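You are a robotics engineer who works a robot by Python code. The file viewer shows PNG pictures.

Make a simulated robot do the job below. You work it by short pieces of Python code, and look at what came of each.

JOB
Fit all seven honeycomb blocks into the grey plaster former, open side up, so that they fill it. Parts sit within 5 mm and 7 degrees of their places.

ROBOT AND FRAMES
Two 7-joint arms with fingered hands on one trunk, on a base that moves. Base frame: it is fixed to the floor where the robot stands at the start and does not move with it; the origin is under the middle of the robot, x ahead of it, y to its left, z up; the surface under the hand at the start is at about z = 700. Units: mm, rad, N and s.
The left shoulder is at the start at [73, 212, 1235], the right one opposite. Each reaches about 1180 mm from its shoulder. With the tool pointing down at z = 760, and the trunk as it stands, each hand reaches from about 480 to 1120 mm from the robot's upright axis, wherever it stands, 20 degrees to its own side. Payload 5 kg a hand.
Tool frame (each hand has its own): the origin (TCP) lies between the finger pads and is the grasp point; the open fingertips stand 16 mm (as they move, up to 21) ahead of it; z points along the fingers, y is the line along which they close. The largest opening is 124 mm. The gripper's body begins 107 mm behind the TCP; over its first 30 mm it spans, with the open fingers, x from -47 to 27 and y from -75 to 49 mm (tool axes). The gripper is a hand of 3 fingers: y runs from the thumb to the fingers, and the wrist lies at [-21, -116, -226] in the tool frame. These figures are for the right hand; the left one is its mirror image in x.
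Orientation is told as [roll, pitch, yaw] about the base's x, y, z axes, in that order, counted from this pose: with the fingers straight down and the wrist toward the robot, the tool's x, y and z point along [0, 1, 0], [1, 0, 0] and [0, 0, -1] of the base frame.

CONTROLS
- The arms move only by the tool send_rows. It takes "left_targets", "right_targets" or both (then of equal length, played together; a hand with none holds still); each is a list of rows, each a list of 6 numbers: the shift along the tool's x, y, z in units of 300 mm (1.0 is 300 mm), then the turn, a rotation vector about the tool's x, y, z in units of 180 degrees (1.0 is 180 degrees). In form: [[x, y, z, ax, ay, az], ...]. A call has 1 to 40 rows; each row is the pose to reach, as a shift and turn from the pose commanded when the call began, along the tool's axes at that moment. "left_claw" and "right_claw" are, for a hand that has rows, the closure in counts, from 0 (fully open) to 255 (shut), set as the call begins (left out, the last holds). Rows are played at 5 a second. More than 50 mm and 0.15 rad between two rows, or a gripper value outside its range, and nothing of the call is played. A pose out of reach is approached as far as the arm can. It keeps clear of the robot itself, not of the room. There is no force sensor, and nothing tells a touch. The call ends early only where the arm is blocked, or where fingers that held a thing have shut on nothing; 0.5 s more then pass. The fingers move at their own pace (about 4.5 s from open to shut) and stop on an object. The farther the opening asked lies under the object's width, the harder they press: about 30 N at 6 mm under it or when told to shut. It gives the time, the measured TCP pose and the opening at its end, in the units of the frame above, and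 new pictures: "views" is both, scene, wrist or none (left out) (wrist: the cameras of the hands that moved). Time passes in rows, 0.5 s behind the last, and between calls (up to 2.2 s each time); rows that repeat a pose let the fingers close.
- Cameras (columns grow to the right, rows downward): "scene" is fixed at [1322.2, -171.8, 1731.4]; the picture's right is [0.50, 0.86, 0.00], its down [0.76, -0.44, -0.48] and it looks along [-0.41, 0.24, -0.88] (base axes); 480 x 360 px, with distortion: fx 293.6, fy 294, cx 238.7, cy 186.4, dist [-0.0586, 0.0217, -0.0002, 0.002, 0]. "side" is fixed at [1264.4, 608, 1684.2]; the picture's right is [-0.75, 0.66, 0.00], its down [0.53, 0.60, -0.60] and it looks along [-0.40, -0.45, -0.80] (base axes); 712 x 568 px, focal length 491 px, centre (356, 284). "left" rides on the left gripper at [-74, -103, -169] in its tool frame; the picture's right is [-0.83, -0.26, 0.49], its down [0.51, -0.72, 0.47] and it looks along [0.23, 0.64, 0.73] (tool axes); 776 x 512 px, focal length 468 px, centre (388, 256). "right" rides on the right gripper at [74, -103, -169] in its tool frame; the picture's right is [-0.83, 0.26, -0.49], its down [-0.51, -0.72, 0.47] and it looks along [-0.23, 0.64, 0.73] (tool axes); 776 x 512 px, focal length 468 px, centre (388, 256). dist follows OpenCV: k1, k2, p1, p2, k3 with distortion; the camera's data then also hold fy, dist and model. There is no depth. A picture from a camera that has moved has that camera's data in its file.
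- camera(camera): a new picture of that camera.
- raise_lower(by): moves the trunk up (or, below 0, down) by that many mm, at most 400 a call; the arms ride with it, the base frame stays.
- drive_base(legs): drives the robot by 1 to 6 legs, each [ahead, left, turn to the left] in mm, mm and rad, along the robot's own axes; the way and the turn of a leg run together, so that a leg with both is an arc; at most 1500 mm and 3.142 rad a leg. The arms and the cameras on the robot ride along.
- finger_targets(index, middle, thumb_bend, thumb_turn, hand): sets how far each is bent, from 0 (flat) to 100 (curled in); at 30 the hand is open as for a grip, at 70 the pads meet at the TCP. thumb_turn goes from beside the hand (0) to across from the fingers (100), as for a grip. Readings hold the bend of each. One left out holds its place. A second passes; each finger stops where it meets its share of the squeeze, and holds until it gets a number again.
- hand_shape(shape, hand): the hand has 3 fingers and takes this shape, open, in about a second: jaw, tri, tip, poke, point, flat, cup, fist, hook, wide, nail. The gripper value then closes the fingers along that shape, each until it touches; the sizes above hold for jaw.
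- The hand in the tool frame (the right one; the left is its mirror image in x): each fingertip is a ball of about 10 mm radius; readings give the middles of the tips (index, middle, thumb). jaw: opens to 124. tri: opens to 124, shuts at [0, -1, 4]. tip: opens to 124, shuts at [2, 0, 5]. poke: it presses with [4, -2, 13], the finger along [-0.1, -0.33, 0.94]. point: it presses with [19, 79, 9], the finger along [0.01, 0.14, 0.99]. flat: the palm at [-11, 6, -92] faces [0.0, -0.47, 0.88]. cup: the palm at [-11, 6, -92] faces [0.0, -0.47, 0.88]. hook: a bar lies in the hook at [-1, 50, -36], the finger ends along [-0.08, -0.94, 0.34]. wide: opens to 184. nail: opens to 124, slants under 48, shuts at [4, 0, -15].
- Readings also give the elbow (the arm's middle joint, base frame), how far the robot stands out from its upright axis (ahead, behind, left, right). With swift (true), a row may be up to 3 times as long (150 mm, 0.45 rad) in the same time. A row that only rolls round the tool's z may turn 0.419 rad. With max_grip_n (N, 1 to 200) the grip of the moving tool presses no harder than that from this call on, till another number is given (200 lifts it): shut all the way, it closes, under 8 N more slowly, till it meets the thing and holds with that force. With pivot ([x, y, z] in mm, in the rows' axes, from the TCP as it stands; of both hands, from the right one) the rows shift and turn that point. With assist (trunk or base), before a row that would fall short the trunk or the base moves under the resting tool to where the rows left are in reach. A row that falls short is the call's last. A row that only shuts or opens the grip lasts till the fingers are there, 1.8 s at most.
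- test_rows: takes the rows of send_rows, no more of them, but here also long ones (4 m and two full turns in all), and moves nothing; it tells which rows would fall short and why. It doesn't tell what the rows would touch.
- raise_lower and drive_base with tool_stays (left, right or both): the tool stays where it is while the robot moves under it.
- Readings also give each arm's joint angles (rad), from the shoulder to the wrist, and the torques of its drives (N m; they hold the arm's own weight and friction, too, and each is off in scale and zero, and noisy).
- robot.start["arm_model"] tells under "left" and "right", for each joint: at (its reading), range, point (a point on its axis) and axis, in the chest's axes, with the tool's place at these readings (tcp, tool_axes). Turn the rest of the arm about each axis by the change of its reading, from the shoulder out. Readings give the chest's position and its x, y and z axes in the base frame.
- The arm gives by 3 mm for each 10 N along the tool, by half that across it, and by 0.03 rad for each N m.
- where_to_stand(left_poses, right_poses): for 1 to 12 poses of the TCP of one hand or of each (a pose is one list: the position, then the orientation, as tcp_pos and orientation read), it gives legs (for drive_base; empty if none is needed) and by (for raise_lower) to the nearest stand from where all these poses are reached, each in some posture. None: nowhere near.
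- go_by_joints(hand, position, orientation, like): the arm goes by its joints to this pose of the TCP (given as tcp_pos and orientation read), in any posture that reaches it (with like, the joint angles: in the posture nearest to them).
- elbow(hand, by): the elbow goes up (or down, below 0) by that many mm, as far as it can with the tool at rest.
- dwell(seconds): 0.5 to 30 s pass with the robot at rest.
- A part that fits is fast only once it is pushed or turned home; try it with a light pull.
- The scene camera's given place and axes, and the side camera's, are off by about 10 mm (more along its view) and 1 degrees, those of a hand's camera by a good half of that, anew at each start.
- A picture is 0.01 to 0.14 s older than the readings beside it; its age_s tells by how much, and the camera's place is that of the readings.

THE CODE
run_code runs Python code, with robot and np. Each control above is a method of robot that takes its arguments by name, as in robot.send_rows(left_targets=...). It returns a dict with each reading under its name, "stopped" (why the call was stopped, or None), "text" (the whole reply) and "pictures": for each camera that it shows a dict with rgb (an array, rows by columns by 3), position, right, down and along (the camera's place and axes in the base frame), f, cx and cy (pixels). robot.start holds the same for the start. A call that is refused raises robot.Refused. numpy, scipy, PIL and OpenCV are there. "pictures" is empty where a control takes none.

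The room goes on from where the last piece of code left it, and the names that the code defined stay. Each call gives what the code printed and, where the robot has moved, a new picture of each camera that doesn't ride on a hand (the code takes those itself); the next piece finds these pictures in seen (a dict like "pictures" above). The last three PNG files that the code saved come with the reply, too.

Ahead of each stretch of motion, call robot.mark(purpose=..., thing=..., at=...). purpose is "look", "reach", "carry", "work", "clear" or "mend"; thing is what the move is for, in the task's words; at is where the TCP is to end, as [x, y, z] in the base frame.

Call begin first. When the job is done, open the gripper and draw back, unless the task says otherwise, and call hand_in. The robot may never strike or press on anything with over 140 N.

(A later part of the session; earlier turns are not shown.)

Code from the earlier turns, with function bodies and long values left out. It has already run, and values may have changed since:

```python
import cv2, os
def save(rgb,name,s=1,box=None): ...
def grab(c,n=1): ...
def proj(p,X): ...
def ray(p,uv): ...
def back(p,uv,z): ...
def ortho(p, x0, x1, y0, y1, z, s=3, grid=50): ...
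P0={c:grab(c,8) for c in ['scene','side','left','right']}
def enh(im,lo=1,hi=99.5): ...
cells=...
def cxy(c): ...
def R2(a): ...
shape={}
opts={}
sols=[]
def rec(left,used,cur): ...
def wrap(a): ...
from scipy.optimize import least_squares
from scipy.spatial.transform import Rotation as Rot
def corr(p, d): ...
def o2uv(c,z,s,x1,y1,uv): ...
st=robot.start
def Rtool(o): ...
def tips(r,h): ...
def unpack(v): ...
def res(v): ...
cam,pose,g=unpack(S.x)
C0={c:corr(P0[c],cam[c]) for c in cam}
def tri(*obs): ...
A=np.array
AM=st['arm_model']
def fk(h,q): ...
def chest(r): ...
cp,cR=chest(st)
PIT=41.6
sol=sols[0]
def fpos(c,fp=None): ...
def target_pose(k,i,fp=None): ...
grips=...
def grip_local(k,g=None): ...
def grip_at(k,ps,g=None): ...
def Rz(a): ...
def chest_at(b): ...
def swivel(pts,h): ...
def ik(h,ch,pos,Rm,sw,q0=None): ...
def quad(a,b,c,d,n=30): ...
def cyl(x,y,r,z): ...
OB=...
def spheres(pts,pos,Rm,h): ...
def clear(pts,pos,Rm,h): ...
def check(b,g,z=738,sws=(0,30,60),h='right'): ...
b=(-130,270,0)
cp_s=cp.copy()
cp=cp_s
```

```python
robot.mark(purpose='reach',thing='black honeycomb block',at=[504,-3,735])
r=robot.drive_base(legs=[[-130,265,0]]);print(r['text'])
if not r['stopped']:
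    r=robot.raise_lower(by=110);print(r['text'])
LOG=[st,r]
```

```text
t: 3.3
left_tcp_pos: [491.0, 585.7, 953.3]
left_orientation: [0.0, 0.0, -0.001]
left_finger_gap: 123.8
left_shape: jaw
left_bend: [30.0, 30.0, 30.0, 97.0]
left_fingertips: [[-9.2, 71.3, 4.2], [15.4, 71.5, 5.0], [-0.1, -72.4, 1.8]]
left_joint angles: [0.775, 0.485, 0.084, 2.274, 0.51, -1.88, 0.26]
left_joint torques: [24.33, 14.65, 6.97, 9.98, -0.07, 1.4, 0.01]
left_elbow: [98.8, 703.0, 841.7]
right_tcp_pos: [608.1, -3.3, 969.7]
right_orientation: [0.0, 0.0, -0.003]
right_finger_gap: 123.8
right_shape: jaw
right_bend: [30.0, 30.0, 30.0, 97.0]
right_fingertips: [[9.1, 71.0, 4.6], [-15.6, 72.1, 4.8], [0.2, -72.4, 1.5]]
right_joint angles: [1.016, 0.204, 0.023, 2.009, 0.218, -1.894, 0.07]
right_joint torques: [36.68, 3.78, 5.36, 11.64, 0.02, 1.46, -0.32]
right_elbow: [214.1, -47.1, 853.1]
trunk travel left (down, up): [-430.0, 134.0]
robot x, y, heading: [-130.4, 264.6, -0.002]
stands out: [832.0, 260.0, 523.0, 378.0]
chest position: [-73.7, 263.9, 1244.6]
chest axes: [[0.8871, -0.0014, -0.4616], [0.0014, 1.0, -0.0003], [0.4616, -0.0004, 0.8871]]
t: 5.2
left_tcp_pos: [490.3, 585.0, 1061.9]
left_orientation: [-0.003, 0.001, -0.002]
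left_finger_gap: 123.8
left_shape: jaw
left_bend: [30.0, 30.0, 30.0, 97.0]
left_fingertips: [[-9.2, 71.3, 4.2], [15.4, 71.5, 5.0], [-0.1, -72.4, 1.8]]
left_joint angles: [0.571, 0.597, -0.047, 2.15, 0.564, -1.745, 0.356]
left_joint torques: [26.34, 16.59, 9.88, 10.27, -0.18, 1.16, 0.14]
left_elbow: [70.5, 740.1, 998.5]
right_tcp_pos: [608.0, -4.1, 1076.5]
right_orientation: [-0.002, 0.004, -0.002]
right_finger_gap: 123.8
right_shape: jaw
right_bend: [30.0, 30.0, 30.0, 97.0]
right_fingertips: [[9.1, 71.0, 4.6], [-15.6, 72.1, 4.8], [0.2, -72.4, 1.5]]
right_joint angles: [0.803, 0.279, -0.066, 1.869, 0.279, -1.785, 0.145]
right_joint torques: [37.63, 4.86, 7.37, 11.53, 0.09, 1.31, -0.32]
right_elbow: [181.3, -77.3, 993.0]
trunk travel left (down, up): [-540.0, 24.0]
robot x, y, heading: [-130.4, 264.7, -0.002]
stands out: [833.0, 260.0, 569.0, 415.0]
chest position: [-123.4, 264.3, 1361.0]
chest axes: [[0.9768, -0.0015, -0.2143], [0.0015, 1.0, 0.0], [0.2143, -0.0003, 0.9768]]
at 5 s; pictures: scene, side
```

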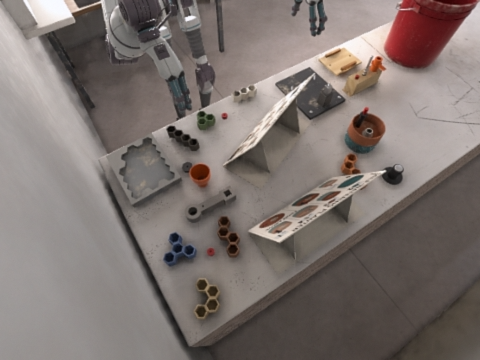

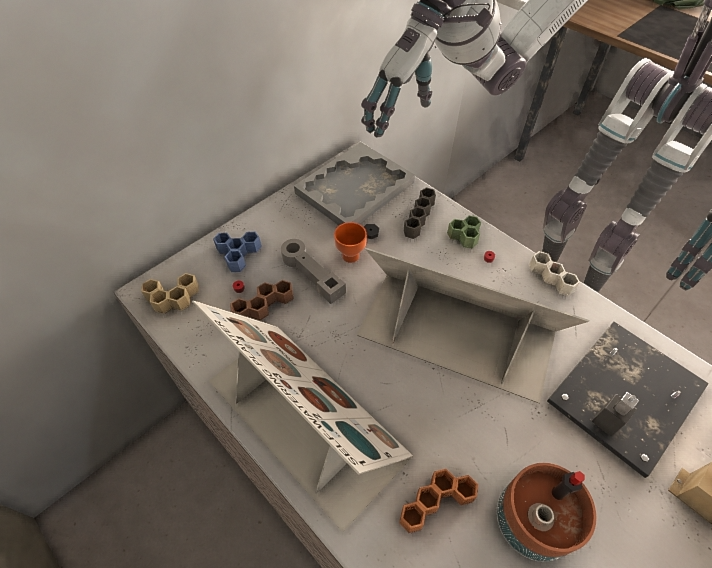

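```python
VIEWS=[]
def snap(tag,n=3):
    p=grab('right',n);p['tag']=tag;p['r']=LOG[-1];p['cmd']=(cmd[0].copy(),cmd[1].copy());VIEWS.append(p);return p
def resync(r):
    global cmd
    cmd=[A(r['right_tcp_pos'],float),Rtool(r['right_orientation'])]
def brief(r):
    pts=chest(r)[0]+fk('right',r['right_joint angles'])[2]@chest(r)[1].T
    print('t',r['t'],'stopped',r['stopped'],'tcp',r['right_tcp_pos'],r['right_orientation'],'cmd',cmd[0].round(1),'gap',r['right_finger_gap'],'tips',r['right_fingertips'],'bend',r['right_bend'])
    print('   q',r['right_joint angles'],'tq',r['right_joint torques'],'elbow',r['right_elbow'],'sw',np.degrees(swivel(pts,'right')).round(),'chest',r['chest position'],clear(pts,A(r['right_tcp_pos']),Rtool(r['right_orientation']),'right'))
    extra={k:v for k,v in r.items() if k not in st}
    if extra: print('   EXTRA',extra)
def path(wps,v=42,w=0.13,rad=30,acc=14):
    # wps: [x,y,z,yaw(,roll,pitch)]; rounded corners, eased ends
    R0=Rtool([0,0,0]);e=Rot.from_matrix(cmd[1]@R0.T).as_euler('xyz')
    pts=[np.r_[cmd[0],e[2],e[0],e[1]]]+[np.r_[A(p,float),np.zeros(6-len(p))] for p in wps]
    pts=A(pts);sc=A([1,1,1,v/w,v/w,v/w])
    dist=lambda d:np.maximum(np.linalg.norm(d[...,:3],axis=-1),np.linalg.norm(d[...,3:],axis=-1)*v/w)
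    D=[pts[0]]
    for i in range(1,len(pts)-1):
        a,b,c=pts[i-1:i+2];la,lc=dist(a-b),dist(c-b);rr=min(rad,la/2,lc/2)
        p0=b+(a-b)*rr/la;p1=b+(c-b)*rr/lc
        for t in np.linspace(0,1,12): D.append((1-t)**2*p0+2*t*(1-t)*b+t*t*p1)
    D.append(pts[-1]);D=A(D);s=np.r_[0,np.cumsum(dist(np.diff(D,axis=0)))]
    n=1
    while True:
        stp=np.minimum(v,acc*np.minimum(np.arange(1,n+1),np.arange(n,0,-1)))
        if stp.sum()>=s[-1]: break
        n+=1
    ss=np.cumsum(stp)/stp.sum()*s[-1]
    return np.stack([np.interp(ss,s,D[:,j]) for j in range(6)],1)
def rows_of(Q):
    return [[*(cmd[1].T@(q[:3]-cmd[0])/300),*(Rot.from_matrix(cmd[1].T@Rtool([q[4],q[5],q[3]])).as_rotvec()/np.pi)] for q in Q]
def play(Q,gap=None,**kw):
    global cmd
    for i in range(0,len(Q),40):
        q=Q[i:i+40];rows=[[float(x) for x in rw] for rw in rows_of(q)]
        if gap is not None and i==0: kw['right_claw']=int(round(np.clip(255*(1-gap/124),0,255)))
        else: kw.pop('right_claw',None)
        r=robot.send_rows(right_targets=rows,**kw);LOG.append(r)
        cmd=[q[-1][:3].copy(),Rtool([q[-1][4],q[-1][5],q[-1][3]])]
        r['_cmd']=None;del r['_cmd']
        brief(r)
        if r['stopped'] or np.linalg.norm(A(r['right_tcp_pos'])-cmd[0])>12:
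            print(r['text']);resync(r);raise RuntimeError('move ended short')
    return r
def move(wps,gap=None,v=42,w=0.13,rad=30,acc=14,**kw): return play(path(wps,v,w,rad,acc),gap,**kw)
def test(wps):
    Q=path(wps);Q=Q[np.unique(np.linspace(0,len(Q)-1,min(40,len(Q))).astype(int))]
    t=robot.test_rows(right_targets=[[float(x) for x in rw] for rw in rows_of(Q)])['text'].split('\n')[0];print(t);return t.startswith('every')
cmd=[A([608.0,-3.8,1077.5]),Rtool([0,0,-0.002])]
P1={c:grab(c,8) for c in ['scene','side']}
p=snap('high');save(p['rgb'],'a.png',1.5)
g=grip_at('black',pose['black'])
if test([[g[0],g[1],850,g[2]],[g[0],g[1],735,g[2]]]):
    r=robot.hand_shape(shape='tip',hand='right');LOG.append(r);brief(r)
    move([[g[0],g[1],850,g[2]]],gap=50)
    p=snap('black850');save(p['rgb'],'b.png',1.5)
    save(grab('side',4)['rgb'],'c.png',6,(340,70,540,260))
```

```text
every row is in reach
t 6.1 stopped None tcp [608.5, -3.1, 1078.9] [-0.002, 0.002, -0.002] cmd [ 608.    -3.8 1077.5] gap 119.0 tips [[0.6, 66.5, 4.2], [-12.6, -4.4, -51.3], [0.2, -72.4, 1.5]] bend [32.0, 90.0, 30.0, 97.0]
   q [0.805, 0.279, -0.066, 1.871, 0.279, -1.787, 0.145] tq [39.48, 4.76, 7.48, 11.83, 0.04, 1.44, -0.32] elbow [183.1, -79.6, 991.6] sw 15.0 chest [-124.8, 263.0, 1361.5] {}
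t 8.7 stopped None tcp [504.1, -3.1, 850.3] [0.007, 0.003, -1.127] cmd [503.9  -2.7 850. ] gap 49.7 tips [[0.4, 34.5, 5.0], [-13.5, -3.9, -57.7], [-0.1, -36.2, 4.6]] bend [53.0, 93.0, 56.0, 100.0]
   q [0.449, 0.145, -0.209, 1.859, -0.452, -1.85, 1.145] tq [30.01, 0.68, 5.36, 14.87, -1.08, 0.82, -0.31] elbow [39.3, -9.1, 901.0] sw 12.0 chest [-124.4, 262.8, 1361.3] {}
   EXTRA {"right joints allow a turn about the tool's z of": [1.047, -4.887]}
at 9 s; pictures: scene, side, a.png, b.png, c.png
```

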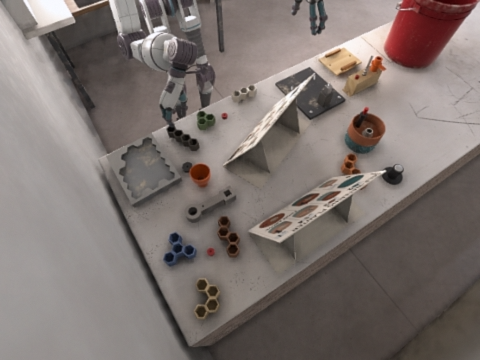

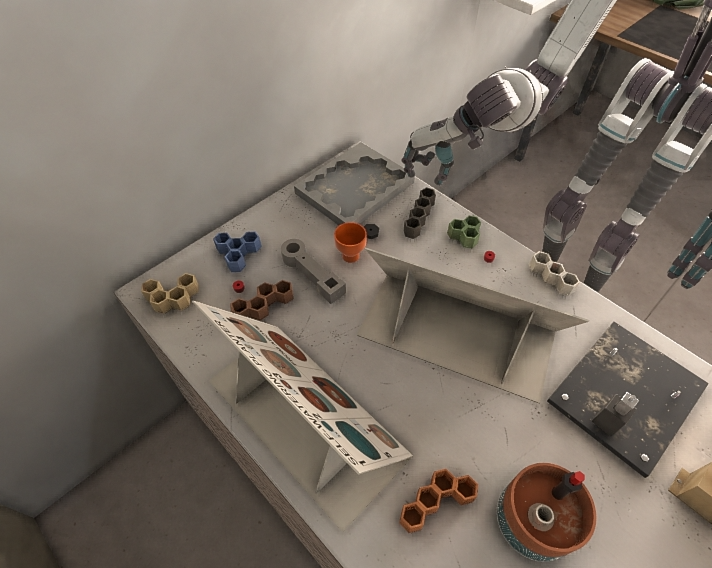

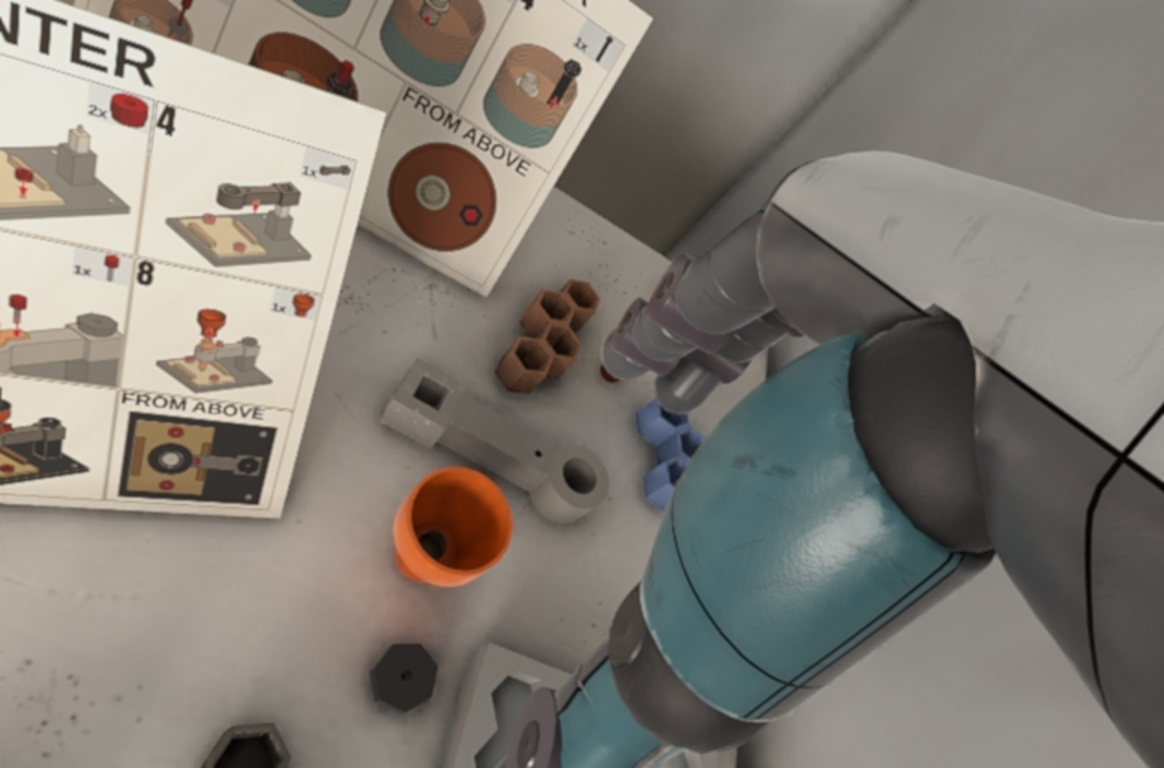

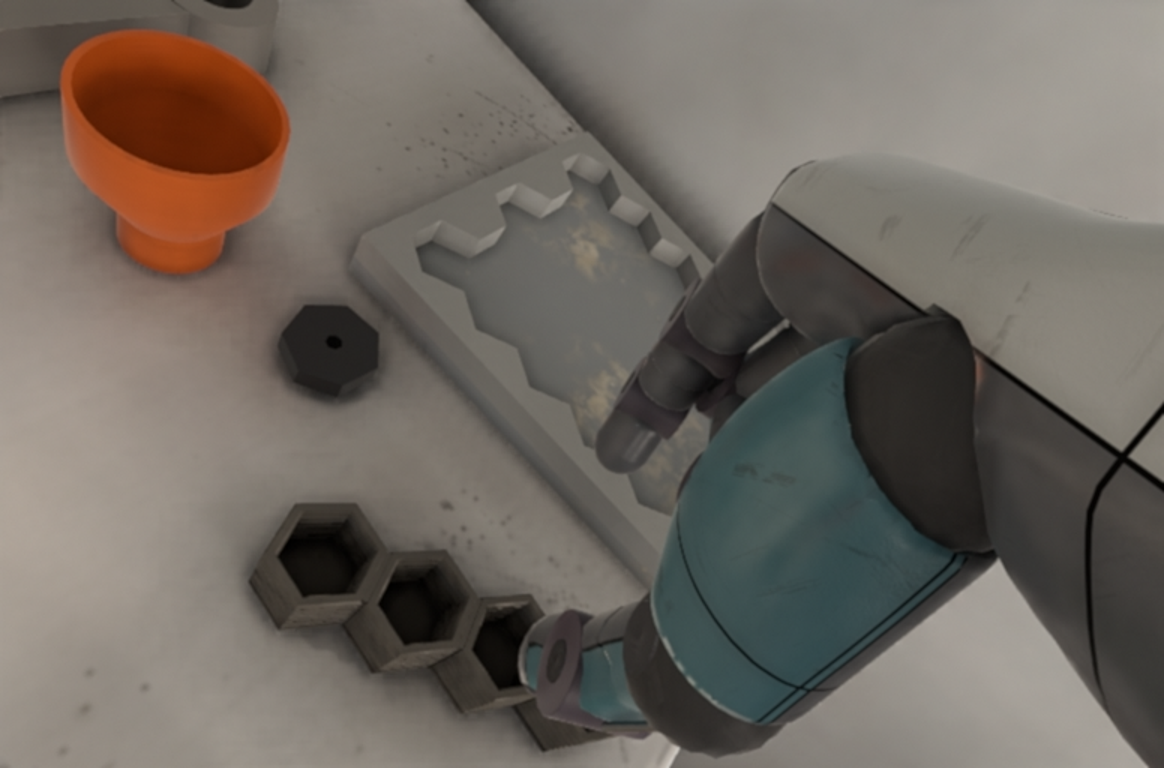

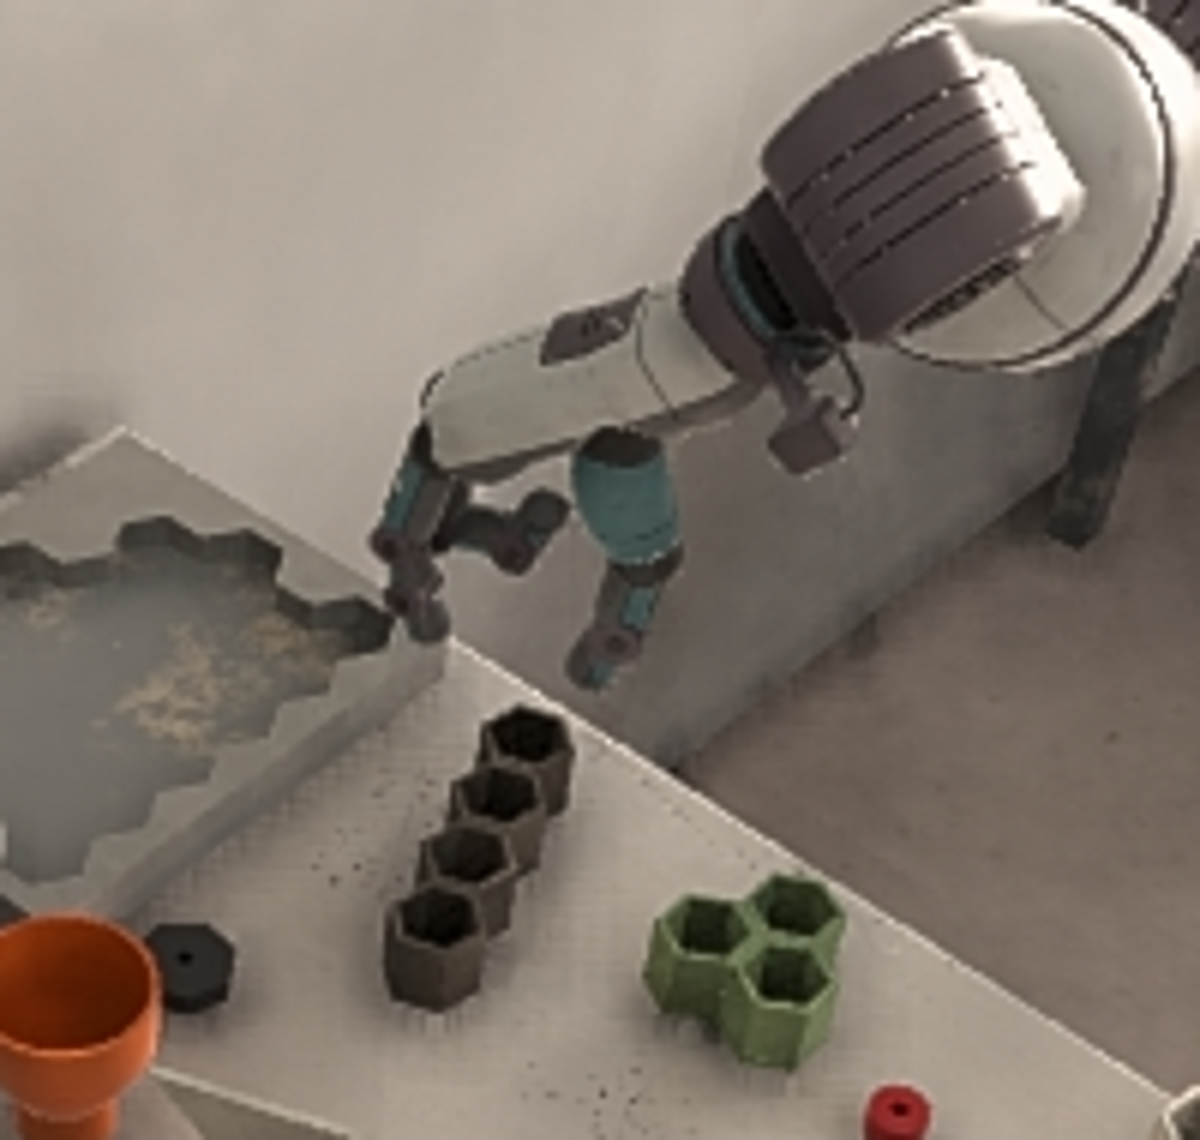

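```python
p=VIEWS[-1];p['rgb']=grab('right',10)['rgb']
gam=lambda im,g=0.6:(255*(im/255.)**g).astype(np.uint8)
save(gam(p['rgb']),'a.png',5,(155,320,440,512))
save(enh(p['rgb'][80:260,225:485]),'b.png',5.5)
save(enh(P0['right']['rgb'][420:512,0:230]),'c.png',6)
print(back(C0['side'],A([[340+680/6,70+768/6],[340+1199/6,70+395/6]]),0))
```

```text
[[-252.765 -413.918    0.   ]
 [-968.054 -428.265    0.   ]]
at 9 s; pictures: a.png, b.png, c.png
```

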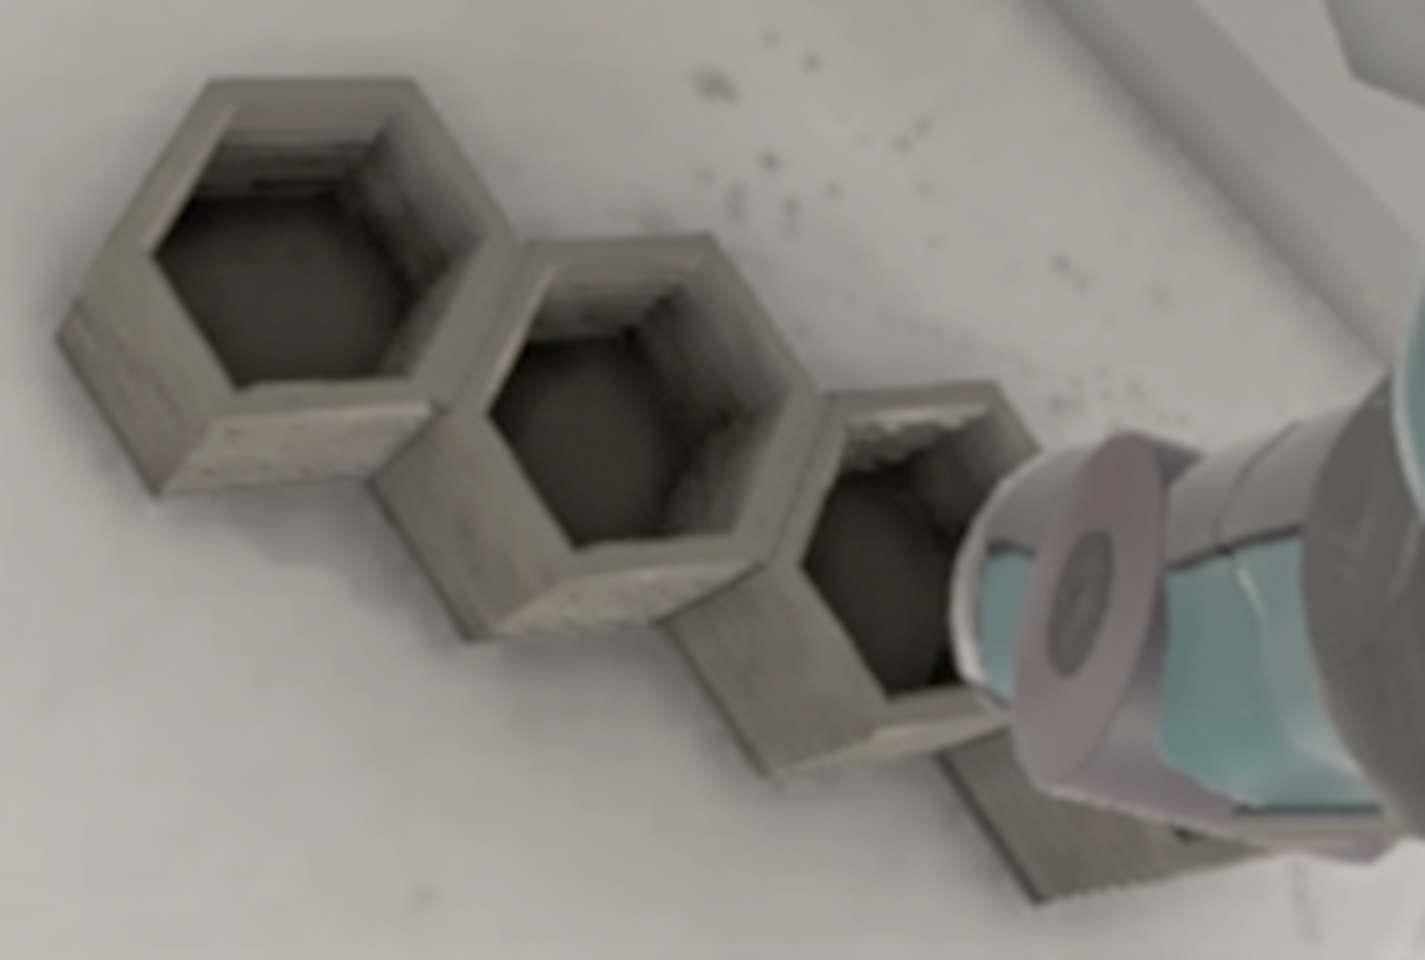

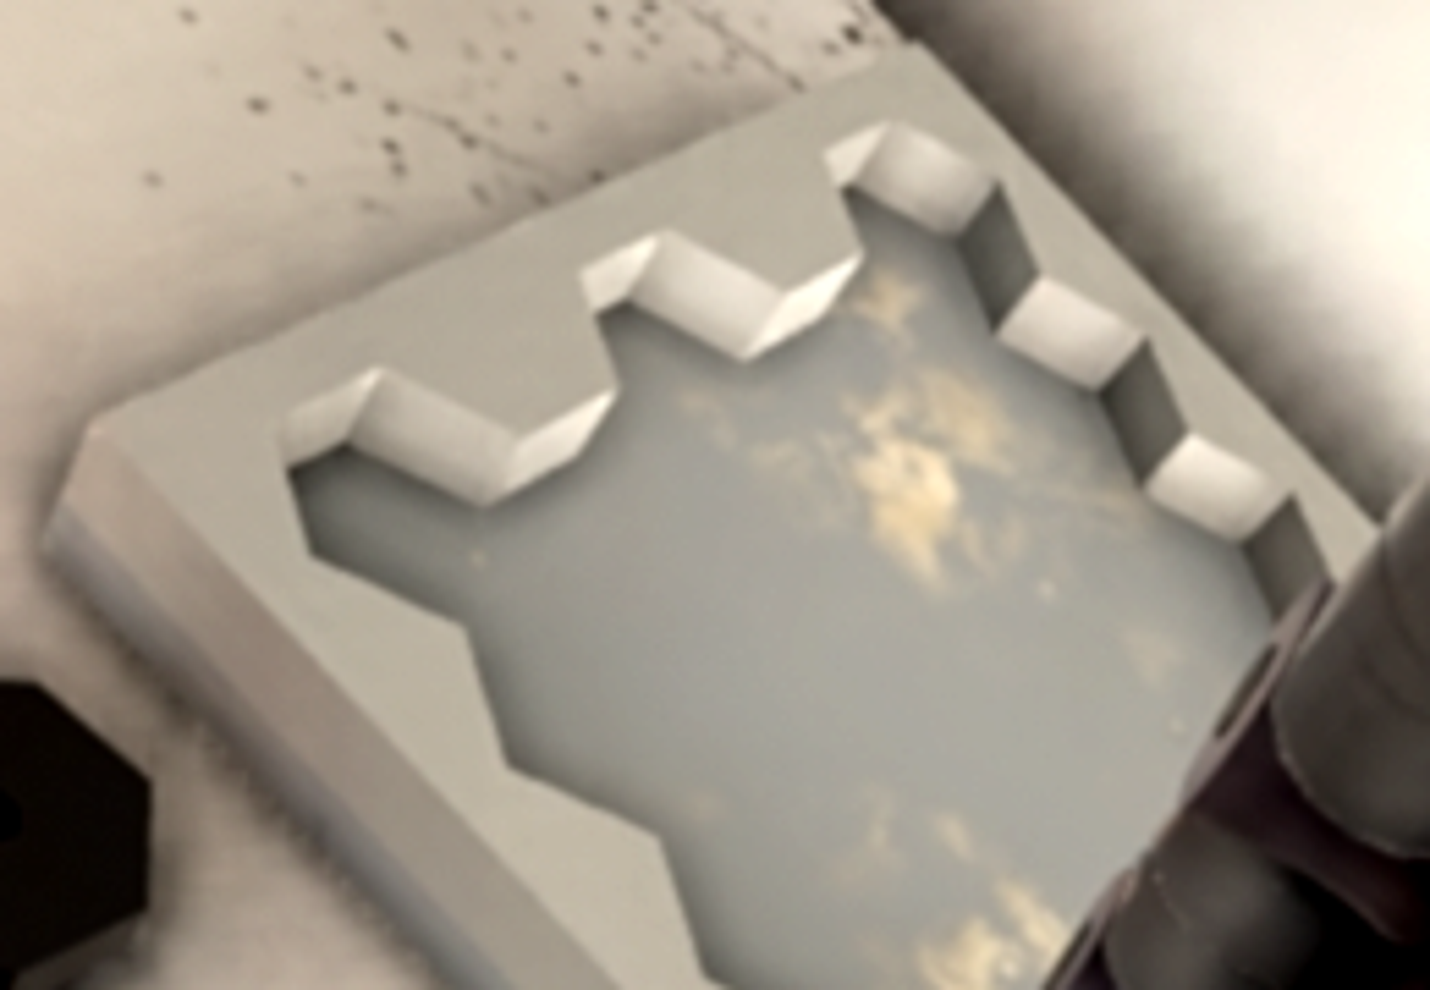

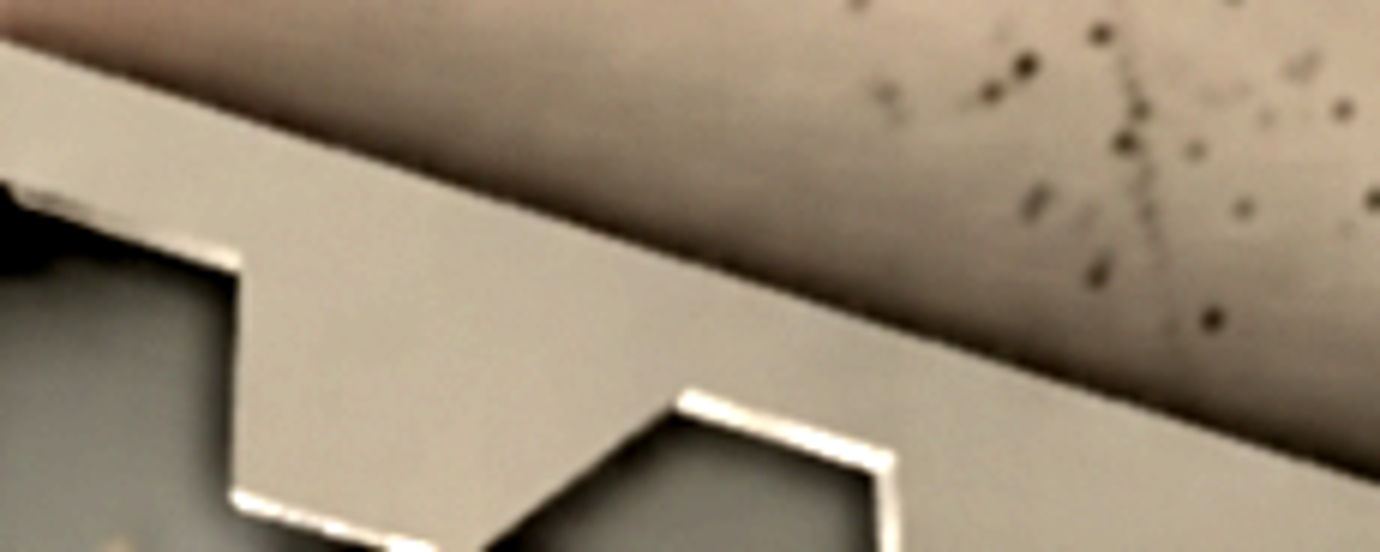

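```python
from scipy.ndimage import map_coordinates, gaussian_filter1d
import scipy.sparse as sps, scipy.sparse.linalg as spl
# geo: 0 pitch,1 outer inset,2 inner inset,3 H,4 z0,5 Hf,6 Hb,7 former outset
PAR={'geo':A([41.6,0.5,4.5,41,700,28,8,0.7]),'mount':cam['right'].copy(),'cam:scene':cam['scene'].copy(),'cam:side':cam['side'].copy()}
PRI={'geo':(PAR['geo'].copy(),A([1,1,2,4,5,5,5,1.])),'mount':(np.zeros(6),A([5,5,7,.01,.01,.01])),'cam:scene':(np.zeros(6),A([10,10,15,.017,.017,.017])),'cam:side':(np.zeros(6),A([10,10,15,.017,.017,.017]))}
CEL={k:shape[k].copy() for k in shape};CEL['former']=A([cxy(c) for c in cells])
U=lambda d:A([np.cos(np.radians(d)),np.sin(np.radians(d))])
def has(k,p): return np.linalg.norm(CEL[k]-p,axis=1).min()<.1
def mkM(a,b,ib,zs):
    M=np.zeros((3,8));M[:2,0]=a;M[:2,ib]=b
    for i in zs: M[2,i]=1
    return M
EDG={}
for k in CEL:
    E=[];F=k=='former'
    for c in CEL[k]:
        for d in range(0,360,60):
            if not F:
                e=[mkM(c+U(d+s*30)/3**.5,-U(d+s*30)/.866,2,[3]) for s in(-1,1)];E.append((*e,'in',np.r_[-U(d),0],A([0,0,1.])))
            if has(k,c+U(d)): continue
            vs=[]
            for s in(-1,1):
                conc=has(k,c+U(d+60*s));d2=d-60*s if conc else d+60*s
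                vs.append((c+U(d+s*30)/3**.5,U((d+d2)/2)/.866*(1 if F else -1),d2,conc))
            ib=7 if F else 1;top=[5] if F else [3];bot=[6] if F else [];sg=-1 if F else 1
            E.append((*[mkM(v[0],v[1],ib,top) for v in vs],'top',np.r_[sg*U(d),0],A([0,0,1.])))
            E.append((*[mkM(v[0],v[1],ib,bot) for v in vs],'bot',np.r_[sg*U(d),0],A([0,0,1.])))
            v=vs[1];E.append((mkM(v[0],v[1],ib,bot),mkM(v[0],v[1],ib,top),'vcave' if v[3]!=F else 'vert',np.r_[sg*U(d),0],np.r_[sg*U(v[2]),0]))
    EDG[k]=E
def mkH():
    global HM
    HM={};g=PAR['geo']
    for k in CEL:
        def hx(c,a): return np.round((A([c*g[0]+U(30+60*i)*a/.866 for i in range(6)])+260)*4*16).astype(np.int32)
        m=np.zeros((1800,1800),np.float32)
        if k=='former':
            m[int((260-180)*4):int((260+37)*4),int((260-242)*4):int((260+34)*4)]=g[5]
            for c in CEL[k]: cv2.fillPoly(m,[hx(c,g[0]/2+g[7]+.2)],float(g[6]),shift=4)
        else:
            for c in CEL[k]: cv2.fillPoly(m,[hx(c,g[0]/2)],float(g[3]),shift=4)
            n=int(max(1,round((g[1]+.2)*4)));m=cv2.erode(m,cv2.getStructuringElement(cv2.MORPH_ELLIPSE,(2*n+1,2*n+1)))
            for c in CEL[k]: cv2.fillPoly(m,[hx(c,g[0]/2-g[2]+.2)],4.,shift=4)
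        HM[k]=m
mkH()
INST={}
def add_inst(name,k,kind,val,sig=None):
    INST[name]=(k,kind);PAR['o:'+name]=A(val,float)
    PRI['o:'+name]=(A(val,float),A(sig if sig is not None else ([20,20,.3] if kind!='held' else [5,5,.15,5,.1,.1]),float))
for k in pose: add_inst(k,k,'table',pose[k])
def toolpose(v,Pm):
    d=Pm['v:'+v['tag']];return v['T'][0]+d[:3],Rot.from_rotvec(d[3:]).as_matrix()@v['T'][1]
def camof(v,Pm=PAR):
    if v['c']!='right': return corr(v,Pm['cam:'+v['c']])
    t,Rm=toolpose(v,Pm);m=Pm['mount'];Rc=Rm@MR@Rot.from_rotvec(m[3:]).as_matrix()
    return {'position':t+Rm@(MT+MR@m[:3]),'right':Rc[:,0],'down':Rc[:,1],'along':Rc[:,2],'f':v['f'],'cx':v['cx'],'cy':v['cy'],'rgb':v['rgb']}
def objpose(name,v,Pm=PAR):
    k,kind=INST[name];o=Pm['o:'+name];g=Pm['geo']
    if kind=='held':  # x,y,yaw,z,tiltx,tilty in the level hand frame (x along the pinch)
        t,Rm=toolpose(v,Pm);Rh=Rm@Rtool([0,0,0]).T@Rot.from_rotvec([o[4],o[5],0]).as_matrix()
        return t+Rh@A([o[0],o[1],o[3]]),Rh@Rz(o[2])
    return A([o[0],o[1],g[4]+(g[6] if kind=='in' else 0)]),Rz(o[2])
def camR(p):
    Um,_,Vt=np.linalg.svd(np.stack([p['right'],p['down'],p['along']],1));return Um@Vt
v0=dict(P0['right']);v0['tag']='start';v0['r']=st
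ms=[(Rtool(v['r']['right_orientation']).T@(v['position']-v['r']['right_tcp_pos']),Rtool(v['r']['right_orientation']).T@camR(v)) for v in [v0]+VIEWS]
print([m[0] for m in ms],[Rot.from_matrix(m[1]).as_rotvec() for m in ms])
r=robot.camera(camera='right');print(r.keys(),r['text'][:600])
```

```text
[array([  74.392, -104.149, -170.3  ]), array([  73.657, -102.228, -169.94 ]), array([  74.647, -103.777, -170.171])] [array([-0.554,  0.851,  2.514]), array([-0.556,  0.854,  2.515]), array([-0.558,  0.852,  2.514])]
dict_keys(['stopped', 'text', 'taken', 'pictures']) taken
at 9 s; pictures: none, as the robot has not moved
```

```python
MT=A([74.2,-103.3,-169.4]);MR=Rot.from_matrix(A([m[1] for m in ms])).mean().as_matrix()
VW={};OBS={}
HANDPOLY=(A([[1164,215],[880,143],[800,155],[750,205],[690,280],[690,440],[668,480],[645,590],[615,640],[625,720],[700,768],[1164,768]])/1.5).astype(np.int32)
def handmask(v):
    m=np.zeros(v['rgb'].shape[:2],np.uint8);cv2.fillPoly(m,[HANDPOLY],1)
    C=camof(v);t,Rm=toolpose(v,PAR);tp=A(v['r']['right_fingertips'])
    for chain in [[(tp[0],11),(tp[0]+[0,10,-18],15),(A([6,tp[0][1]*.55+35,-40]),15),(A([10,40,-80]),15)],[(tp[2],12),(tp[2]+[0,-10,-17],18),(A([4,tp[2][1]*.5-38,-60]),17)]]:
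        for (a,ra),(b,rb) in zip(chain[:-1],chain[1:]):
            for s in np.linspace(0,1,10):
                X=t+Rm@(a+(b-a)*s);d=np.linalg.norm(X-C['position']);cv2.circle(m,tuple(np.round(proj(C,X)).astype(int)),int((ra+(rb-ra)*s)/d*C['f']+4),1,-1)
    return m
def add_view(v,c,insts,mask=None):
    v['c']=c;v['insts']=list(insts);VW[v['tag']]=v
    if c=='right':
        Rc=camR(v)@MR.T;tc=v['position']-Rc@MT;v['Tc']=(tc,Rc)
        v['T']=((tc+v['r']['right_tcp_pos'])/2,Rot.from_matrix(A([Rc,Rtool(v['r']['right_orientation'])])).mean().as_matrix())
        PAR['v:'+v['tag']]=np.zeros(6);PRI['v:'+v['tag']]=(np.zeros(6),A([.5,.5,.5,.0013,.0013,.0013]))
        v['mask']=handmask(v)
    else: v['mask']=np.zeros(v['rgb'].shape[:2],np.uint8)
    for pl in mask or []: cv2.fillPoly(v['mask'],[A(pl).astype(np.int32)],1)
    v['img']=np.sqrt(v['rgb'].astype(np.float32)*255)
def samples(v,name):
    k=INST[name][0];C=camof(v);t,Rm=objpose(name,v);g=PAR['geo'];cl=Rm.T@(C['position']-t);out=[]
    for M0,M1,ty,n1,n2 in EDG[k]:
        d=cl-(M0+M1)@g/2;d/=np.linalg.norm(d);f1,f2=d@n1,d@n2;sg=1
        if ty=='in':
            if f1>-.03: continue
        elif ty=='top':
            if f1>-.02:
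                if f1<.2 or v['c']!='right': continue
                sg=1 if k=='former' else 2.5
        elif ty=='bot':
            if f1<.2: continue
            sg=1.5
        elif ty=='vert':
            if max(f1,f2)<.15 or 0<min(f1,f2)<.15: continue
            if min(f1,f2)>0: sg=1.5
        else:
            if min(f1,f2)<.15: continue
            sg=1.5
        L=np.linalg.norm(np.diff(proj(C,A([t+Rm@M0@g,t+Rm@M1@g])),axis=0))
        if L<3.5: continue
        n=int(np.clip(L//11,1,3))
        for j in range(n):
            s=.15+.7*(j+.5)/n;out.append((M0+(M1-M0)*s,(M1-M0)@g*.35/n,sg,ty))
    if not out: return []
    Ms=A([o[0] for o in out]);X=t+(Ms@g)@Rm.T;T=A([o[1] for o in out])@Rm.T
    ok=np.ones(len(X),bool)
    for sx in(-1,1):
        Y=X+sx*T;D=C['position']-Y;D/=np.linalg.norm(D,axis=1)[:,None]
        Z=Y[:,None]+D[:,None]*np.r_[np.arange(2,60,1.),np.arange(60,200,3.)][None,:,None]
        for nm in v['insts']:
            t2,R2_=objpose(nm,v);l=(Z-t2)@R2_;ij=np.clip(np.round((l[...,:2]+260)*4).astype(int),0,1799)
            ok&=~((l[...,2]>0)&(l[...,2]<HM[INST[nm][0]][ij[...,1],ij[...,0]]+np.clip((np.linalg.norm(Z-Y[:,None],axis=2)-4)*.3,-.3,2)*(HM[INST[nm][0]][ij[...,1],ij[...,0]]>0))).any(1)
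        uv=proj(C,Y);h,w=v['mask'].shape
        ok&=(uv[:,0]>4)&(uv[:,0]<w-5)&(uv[:,1]>4)&(uv[:,1]<h-5)&((Y-C['position'])@C['along']>50)
        ok&=v['mask'][np.clip(uv[:,1],0,h-1).astype(int),np.clip(uv[:,0],0,w-1).astype(int)]==0
    uv=proj(C,X);tv=(proj(C,X+T)-proj(C,X-T))/2
    return [(Ms[i],uv[i],tv[i],out[i][2],out[i][3]) for i in np.where(ok)[0]]
def profiles(v,S,rad):
    uv=A([s[1] for s in S]);tv=A([s[2] for s in S]);n=tv[:,::-1]*[1,-1]/np.linalg.norm(tv,axis=1)[:,None]
    ds=np.arange(-rad-2,rad+2.01,.25);ts=np.linspace(-1,1,7)
    Pp=(uv[:,None,None]+n[:,None,None]*ds[None,:,None,None]+tv[:,None,None]*ts[None,None,:,None]).astype(np.float32).reshape(len(S),-1,2)
    I=cv2.remap(v['img'],Pp[...,0],Pp[...,1],cv2.INTER_CUBIC,borderMode=cv2.BORDER_REPLICATE).reshape(len(S),len(ds),7,3)
    I=(I**2/255).mean(2);G=np.linalg.norm(gaussian_filter1d(I,2,axis=1,order=1),axis=2)*4
    lev=np.sqrt(np.clip(gaussian_filter1d(I.mean(2),8,axis=1),20,255)/128)
    return uv,n,ds,G,lev
def coarse(v,name,rad=10):
    S=samples(v,name)
    if len(S)<6: return np.zeros(2)
    uv,n,ds,G,lev=profiles(v,S,int(rad*1.45)+1);G=np.sqrt(G/lev)/A([s[3] for s in S])[:,None];best=(-1,0)
    for a in np.arange(-rad,rad+.1,.5):
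        for b in np.arange(-rad,rad+.1,.5):
            sc=G[np.arange(len(S)),np.round((n@[a,b]-ds[0])*4).astype(int)].sum()
            if sc>best[0]: best=(sc,A([a,b]))
    return best[1]
def measure(v,name,rad=2,shift=(0,0)):
    S=[(s[0],s[1]+shift,*s[2:]) for s in samples(v,name)];o=[]
    if len(S)>=4:
        uv,n,ds,G,lev=profiles(v,S,rad)
        for i,s in enumerate(S):
            g=G[i];pk=[j for j in range(8,len(ds)-8) if g[j]>=g[j-1] and g[j]>g[j+1] and g[j]/lev[i,j]>3]
            if not pk: continue
            j=max(pk,key=lambda j:g[j]*np.exp(-.5*(ds[j]/rad)**2));d=ds[j]+.25*.5*(g[j-1]-g[j+1])/(g[j-1]-2*g[j]+g[j+1])
            o.append((s[0],uv[i]+n[i]*d,n[i],.25*s[3]*np.hypot(1,6*lev[i,j]/g[j]),s[4]))
    if len(o)>=4: OBS[v['tag'],name]=[A([x[j] for x in o]) for j in range(5)]
    else: OBS.pop((v['tag'],name),None)
def rblock(key,Pm):
    v=VW[key[0]];M,uv,n,sg,_=OBS[key];t,Rm=objpose(key[1],v,Pm)
    return ((proj(camof(v,Pm),t+(M@Pm['geo'])@Rm.T)-uv)*n).sum(1)/sg
EXTRA=[]  # (function(Pm)->res, deps)
def solve(it=4):
    global COV,IDX
    IDX={};n=0
    for k in PAR: IDX[k]=np.arange(n,n+len(PAR[k]));n+=len(PAR[k])
    for _ in range(it):
        H=np.zeros((n,n));b=np.zeros(n)
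        for k in PAR: H[IDX[k],IDX[k]]+=1/PRI[k][1]**2;b[IDX[k]]+=(PAR[k]-PRI[k][0])/PRI[k][1]**2
        B=[((lambda Pm,key=key:rblock(key,Pm)),['geo','o:'+key[1]]+(['mount','v:'+key[0]] if VW[key[0]]['c']=='right' else ['cam:'+VW[key[0]]['c']])) for key in OBS]+EXTRA
        for f,deps in B:
            r=f(PAR);J=[]
            for k in deps:
                for j in range(len(PAR[k])):
                    Q=dict(PAR);Q[k]=PAR[k].copy();Q[k][j]+=1e-5;J.append((f(Q)-r)/1e-5)
            J=A(J).T;w=1/(1+(r/1.5)**2);ix=np.concatenate([IDX[k] for k in deps])
            H[np.ix_(ix,ix)]+=J.T@(J*w[:,None]);b[ix]+=J.T@(r*w)
        COV=np.linalg.inv(H);d=-COV@b
        for k in PAR: PAR[k]=PAR[k]+d[IDX[k]]
def sd_(k): return np.sqrt(np.diag(COV)[IDX[k]])
def fitview(v,rad=10):
    for nm in v['insts']:
        sh=coarse(v,nm,rad) if rad else np.zeros(2);measure(v,nm,3 if v['c']=='right' else 1.5,sh)
        if rad and (v['tag'],nm) in OBS: print('  coarse',v['tag'],nm,sh,len(OBS[v['tag'],nm][0]))
def refit(views,rads=(2,1.5)):
    for rad in rads:
        for v in views:
            for nm in v['insts']: measure(v,nm,rad if v['c']=='right' else 1)
        solve(3)
def show(v,name,box=None,s=2,gm=.7):
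    im=gam(v['rgb'],gm).copy();im[v['mask']>0]=(im[v['mask']>0]*.85).astype(np.uint8)
    box=box or (0,0,im.shape[1],im.shape[0]);im=cv2.resize(im[box[1]:box[3],box[0]:box[2]],None,fx=s,fy=s,interpolation=cv2.INTER_CUBIC)
    f=lambda uv:tuple(np.round(((uv-box[:2]+.5)*s-.5)*16).astype(int))
    for nm in v['insts']:
        for M,uv,tv,sg,ty in samples(v,nm): cv2.line(im,f(uv-tv*.7),f(uv+tv*.7),(0,255,0) if INST[nm][0]!='former' else (255,0,0),1,cv2.LINE_AA,4)
    save(im,name)
def report(keys):
    for k in keys: print(k,PAR[k],'+-',sd_(k))
ALL=list(pose)
add_view(v0,'right',ALL)
add_view(VIEWS[0],'right',['brown','former','black']);add_view(VIEWS[1],'right',['former','black'])
P1['side']['tag']='side1';P1['scene']['tag']='scene1'
SIDEMASK=[[(190,298),(279,323),(416,455),(358,477)],[(332,220),(370,220),(382,232),(370,265),(332,265)]]
SCENEMASK=[[(246,230),(325,173),(389,167),(280,246)]]
add_view(P1['side'],'side',ALL,SIDEMASK);add_view(P1['scene'],'scene',ALL,SCENEMASK)
for v in VW.values(): fitview(v,8 if v['c']=='right' else 2)
solve(5);refit(VW.values());mkH();refit(VW.values());report(PAR)
for k in OBS: print(k,len(OBS[k][0]),np.median(np.abs(rblock(k,PAR))).round(2),end='; ')
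show(VW['black850'],'a.png',(140,70,500,512),3);show(VW['start'],'b.png',(80,60,420,310),4);show(VW['side1'],'c.png',(130,130,600,330),3)
```

```text
coarse start brown [0. 0.] 66
  coarse start yellow [0.5 0. ] 42
  coarse start blue [1.5 0. ] 60
  coarse high brown [ 1.  -2.5] 32
  coarse high former [ 2.5 -4. ] 12
  coarse high black [0. 0.] 5
  coarse black850 former [ 2.5 -2. ] 58
  coarse black850 black [ 6.  -1.5] 59
  coarse side1 orange [ 1.5 -1.5] 24
  coarse side1 brown [1. 0.] 24
  coarse side1 yellow [0. 0.] 36
  coarse side1 blue [0. 0.] 30
  coarse side1 black [0. 0.] 29
  coarse side1 green [0. 0.] 26
  coarse side1 white [ 0.  -0.5] 30
  coarse side1 former [0. 0.] 54
  coarse scene1 orange [0. 0.] 15
  coarse scene1 brown [ 0.  -0.5] 25
  coarse scene1 yellow [ 2.  -0.5] 18
  coarse scene1 blue [-0.5  1.5] 27
  coarse scene1 black [-0.5  0. ] 24
  coarse scene1 green [0. 0.] 22
  coarse scene1 white [0.5 1. ] 24
  coarse scene1 former [ 0.5 -0.5] 28
geo [ 41.932   0.976   4.944  38.06  702.124  28.022   9.906  -0.065] +- [0.108 0.041 0.047 0.211 3.563 0.367 0.401 0.09 ]
mount [-2.884  1.074  3.753 -0.003  0.005  0.007] +- [1.899 1.797 2.695 0.002 0.002 0.002]
cam:scene [ -2.997  -0.775 -16.557  -0.     -0.013   0.006] +- [2.517 2.812 3.984 0.002 0.002 0.003]
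cam:side [-13.619   3.      2.331  -0.002   0.003   0.004] +- [3.069 2.814 3.798 0.001 0.002 0.002]
o:orange [1070.626  523.066   -3.103] +- [1.839 1.747 0.004]
o:brown [1049.244  -59.328    2.587] +- [1.095 1.225 0.003]
o:yellow [1175.502 -249.739    1.574] +- [1.587 1.637 0.004]
o:blue [ 948.761 -226.513    2.987] +- [1.169 1.108 0.003]
o:black [558.291  24.34   -2.708] +- [0.745 0.77  0.003]
o:green [471.075 149.408  -1.484] +- [0.979 1.015 0.009]
o:white [410.899 408.092  -1.649] +- [1.486 1.406 0.007]
o:former [ 653.209 -131.604    0.068] +- [0.896 0.812 0.003]
v:start [ 0.357 -0.176  0.171  0.    -0.001 -0.001] +- [0.478 0.472 0.418 0.001 0.001 0.001]
v:high [-0.356  0.219 -0.585  0.001  0.002  0.001] +- [0.48  0.474 0.446 0.001 0.001 0.001]
v:black850 [-0.031 -0.008  0.382 -0.001  0.001  0.   ] +- [0.496 0.496 0.423 0.001 0.001 0.001]
('start', 'brown') 64 0.69; ('start', 'yellow') 41 0.58; ('start', 'blue') 52 0.59; ('high', 'brown') 31 0.68; ('high', 'former') 8 0.44; ('black850', 'former') 58 0.29; ('black850', 'black') 59 0.6; ('side1', 'orange') 23 0.4; ('side1', 'brown') 22 0.51; ('side1', 'yellow') 36 0.32; ('side1', 'blue') 30 0.55; ('side1', 'black') 29 0.38; ('side1', 'green') 27 0.33; ('side1', 'white') 30 0.49; ('side1', 'former') 52 0.29; ('scene1', 'orange') 15 0.67; ('scene1', 'brown') 22 1.07; ('scene1', 'yellow') 17 0.84; ('scene1', 'blue') 24 0.99; ('scene1', 'black') 23 1.05; ('scene1', 'green') 20 0.88; ('scene1', 'white') 23 0.93; ('scene1', 'former') 28 0.48; ('high', 'black') 6 0.45;
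at 9 s; pictures: a.png, b.png, c.png
```

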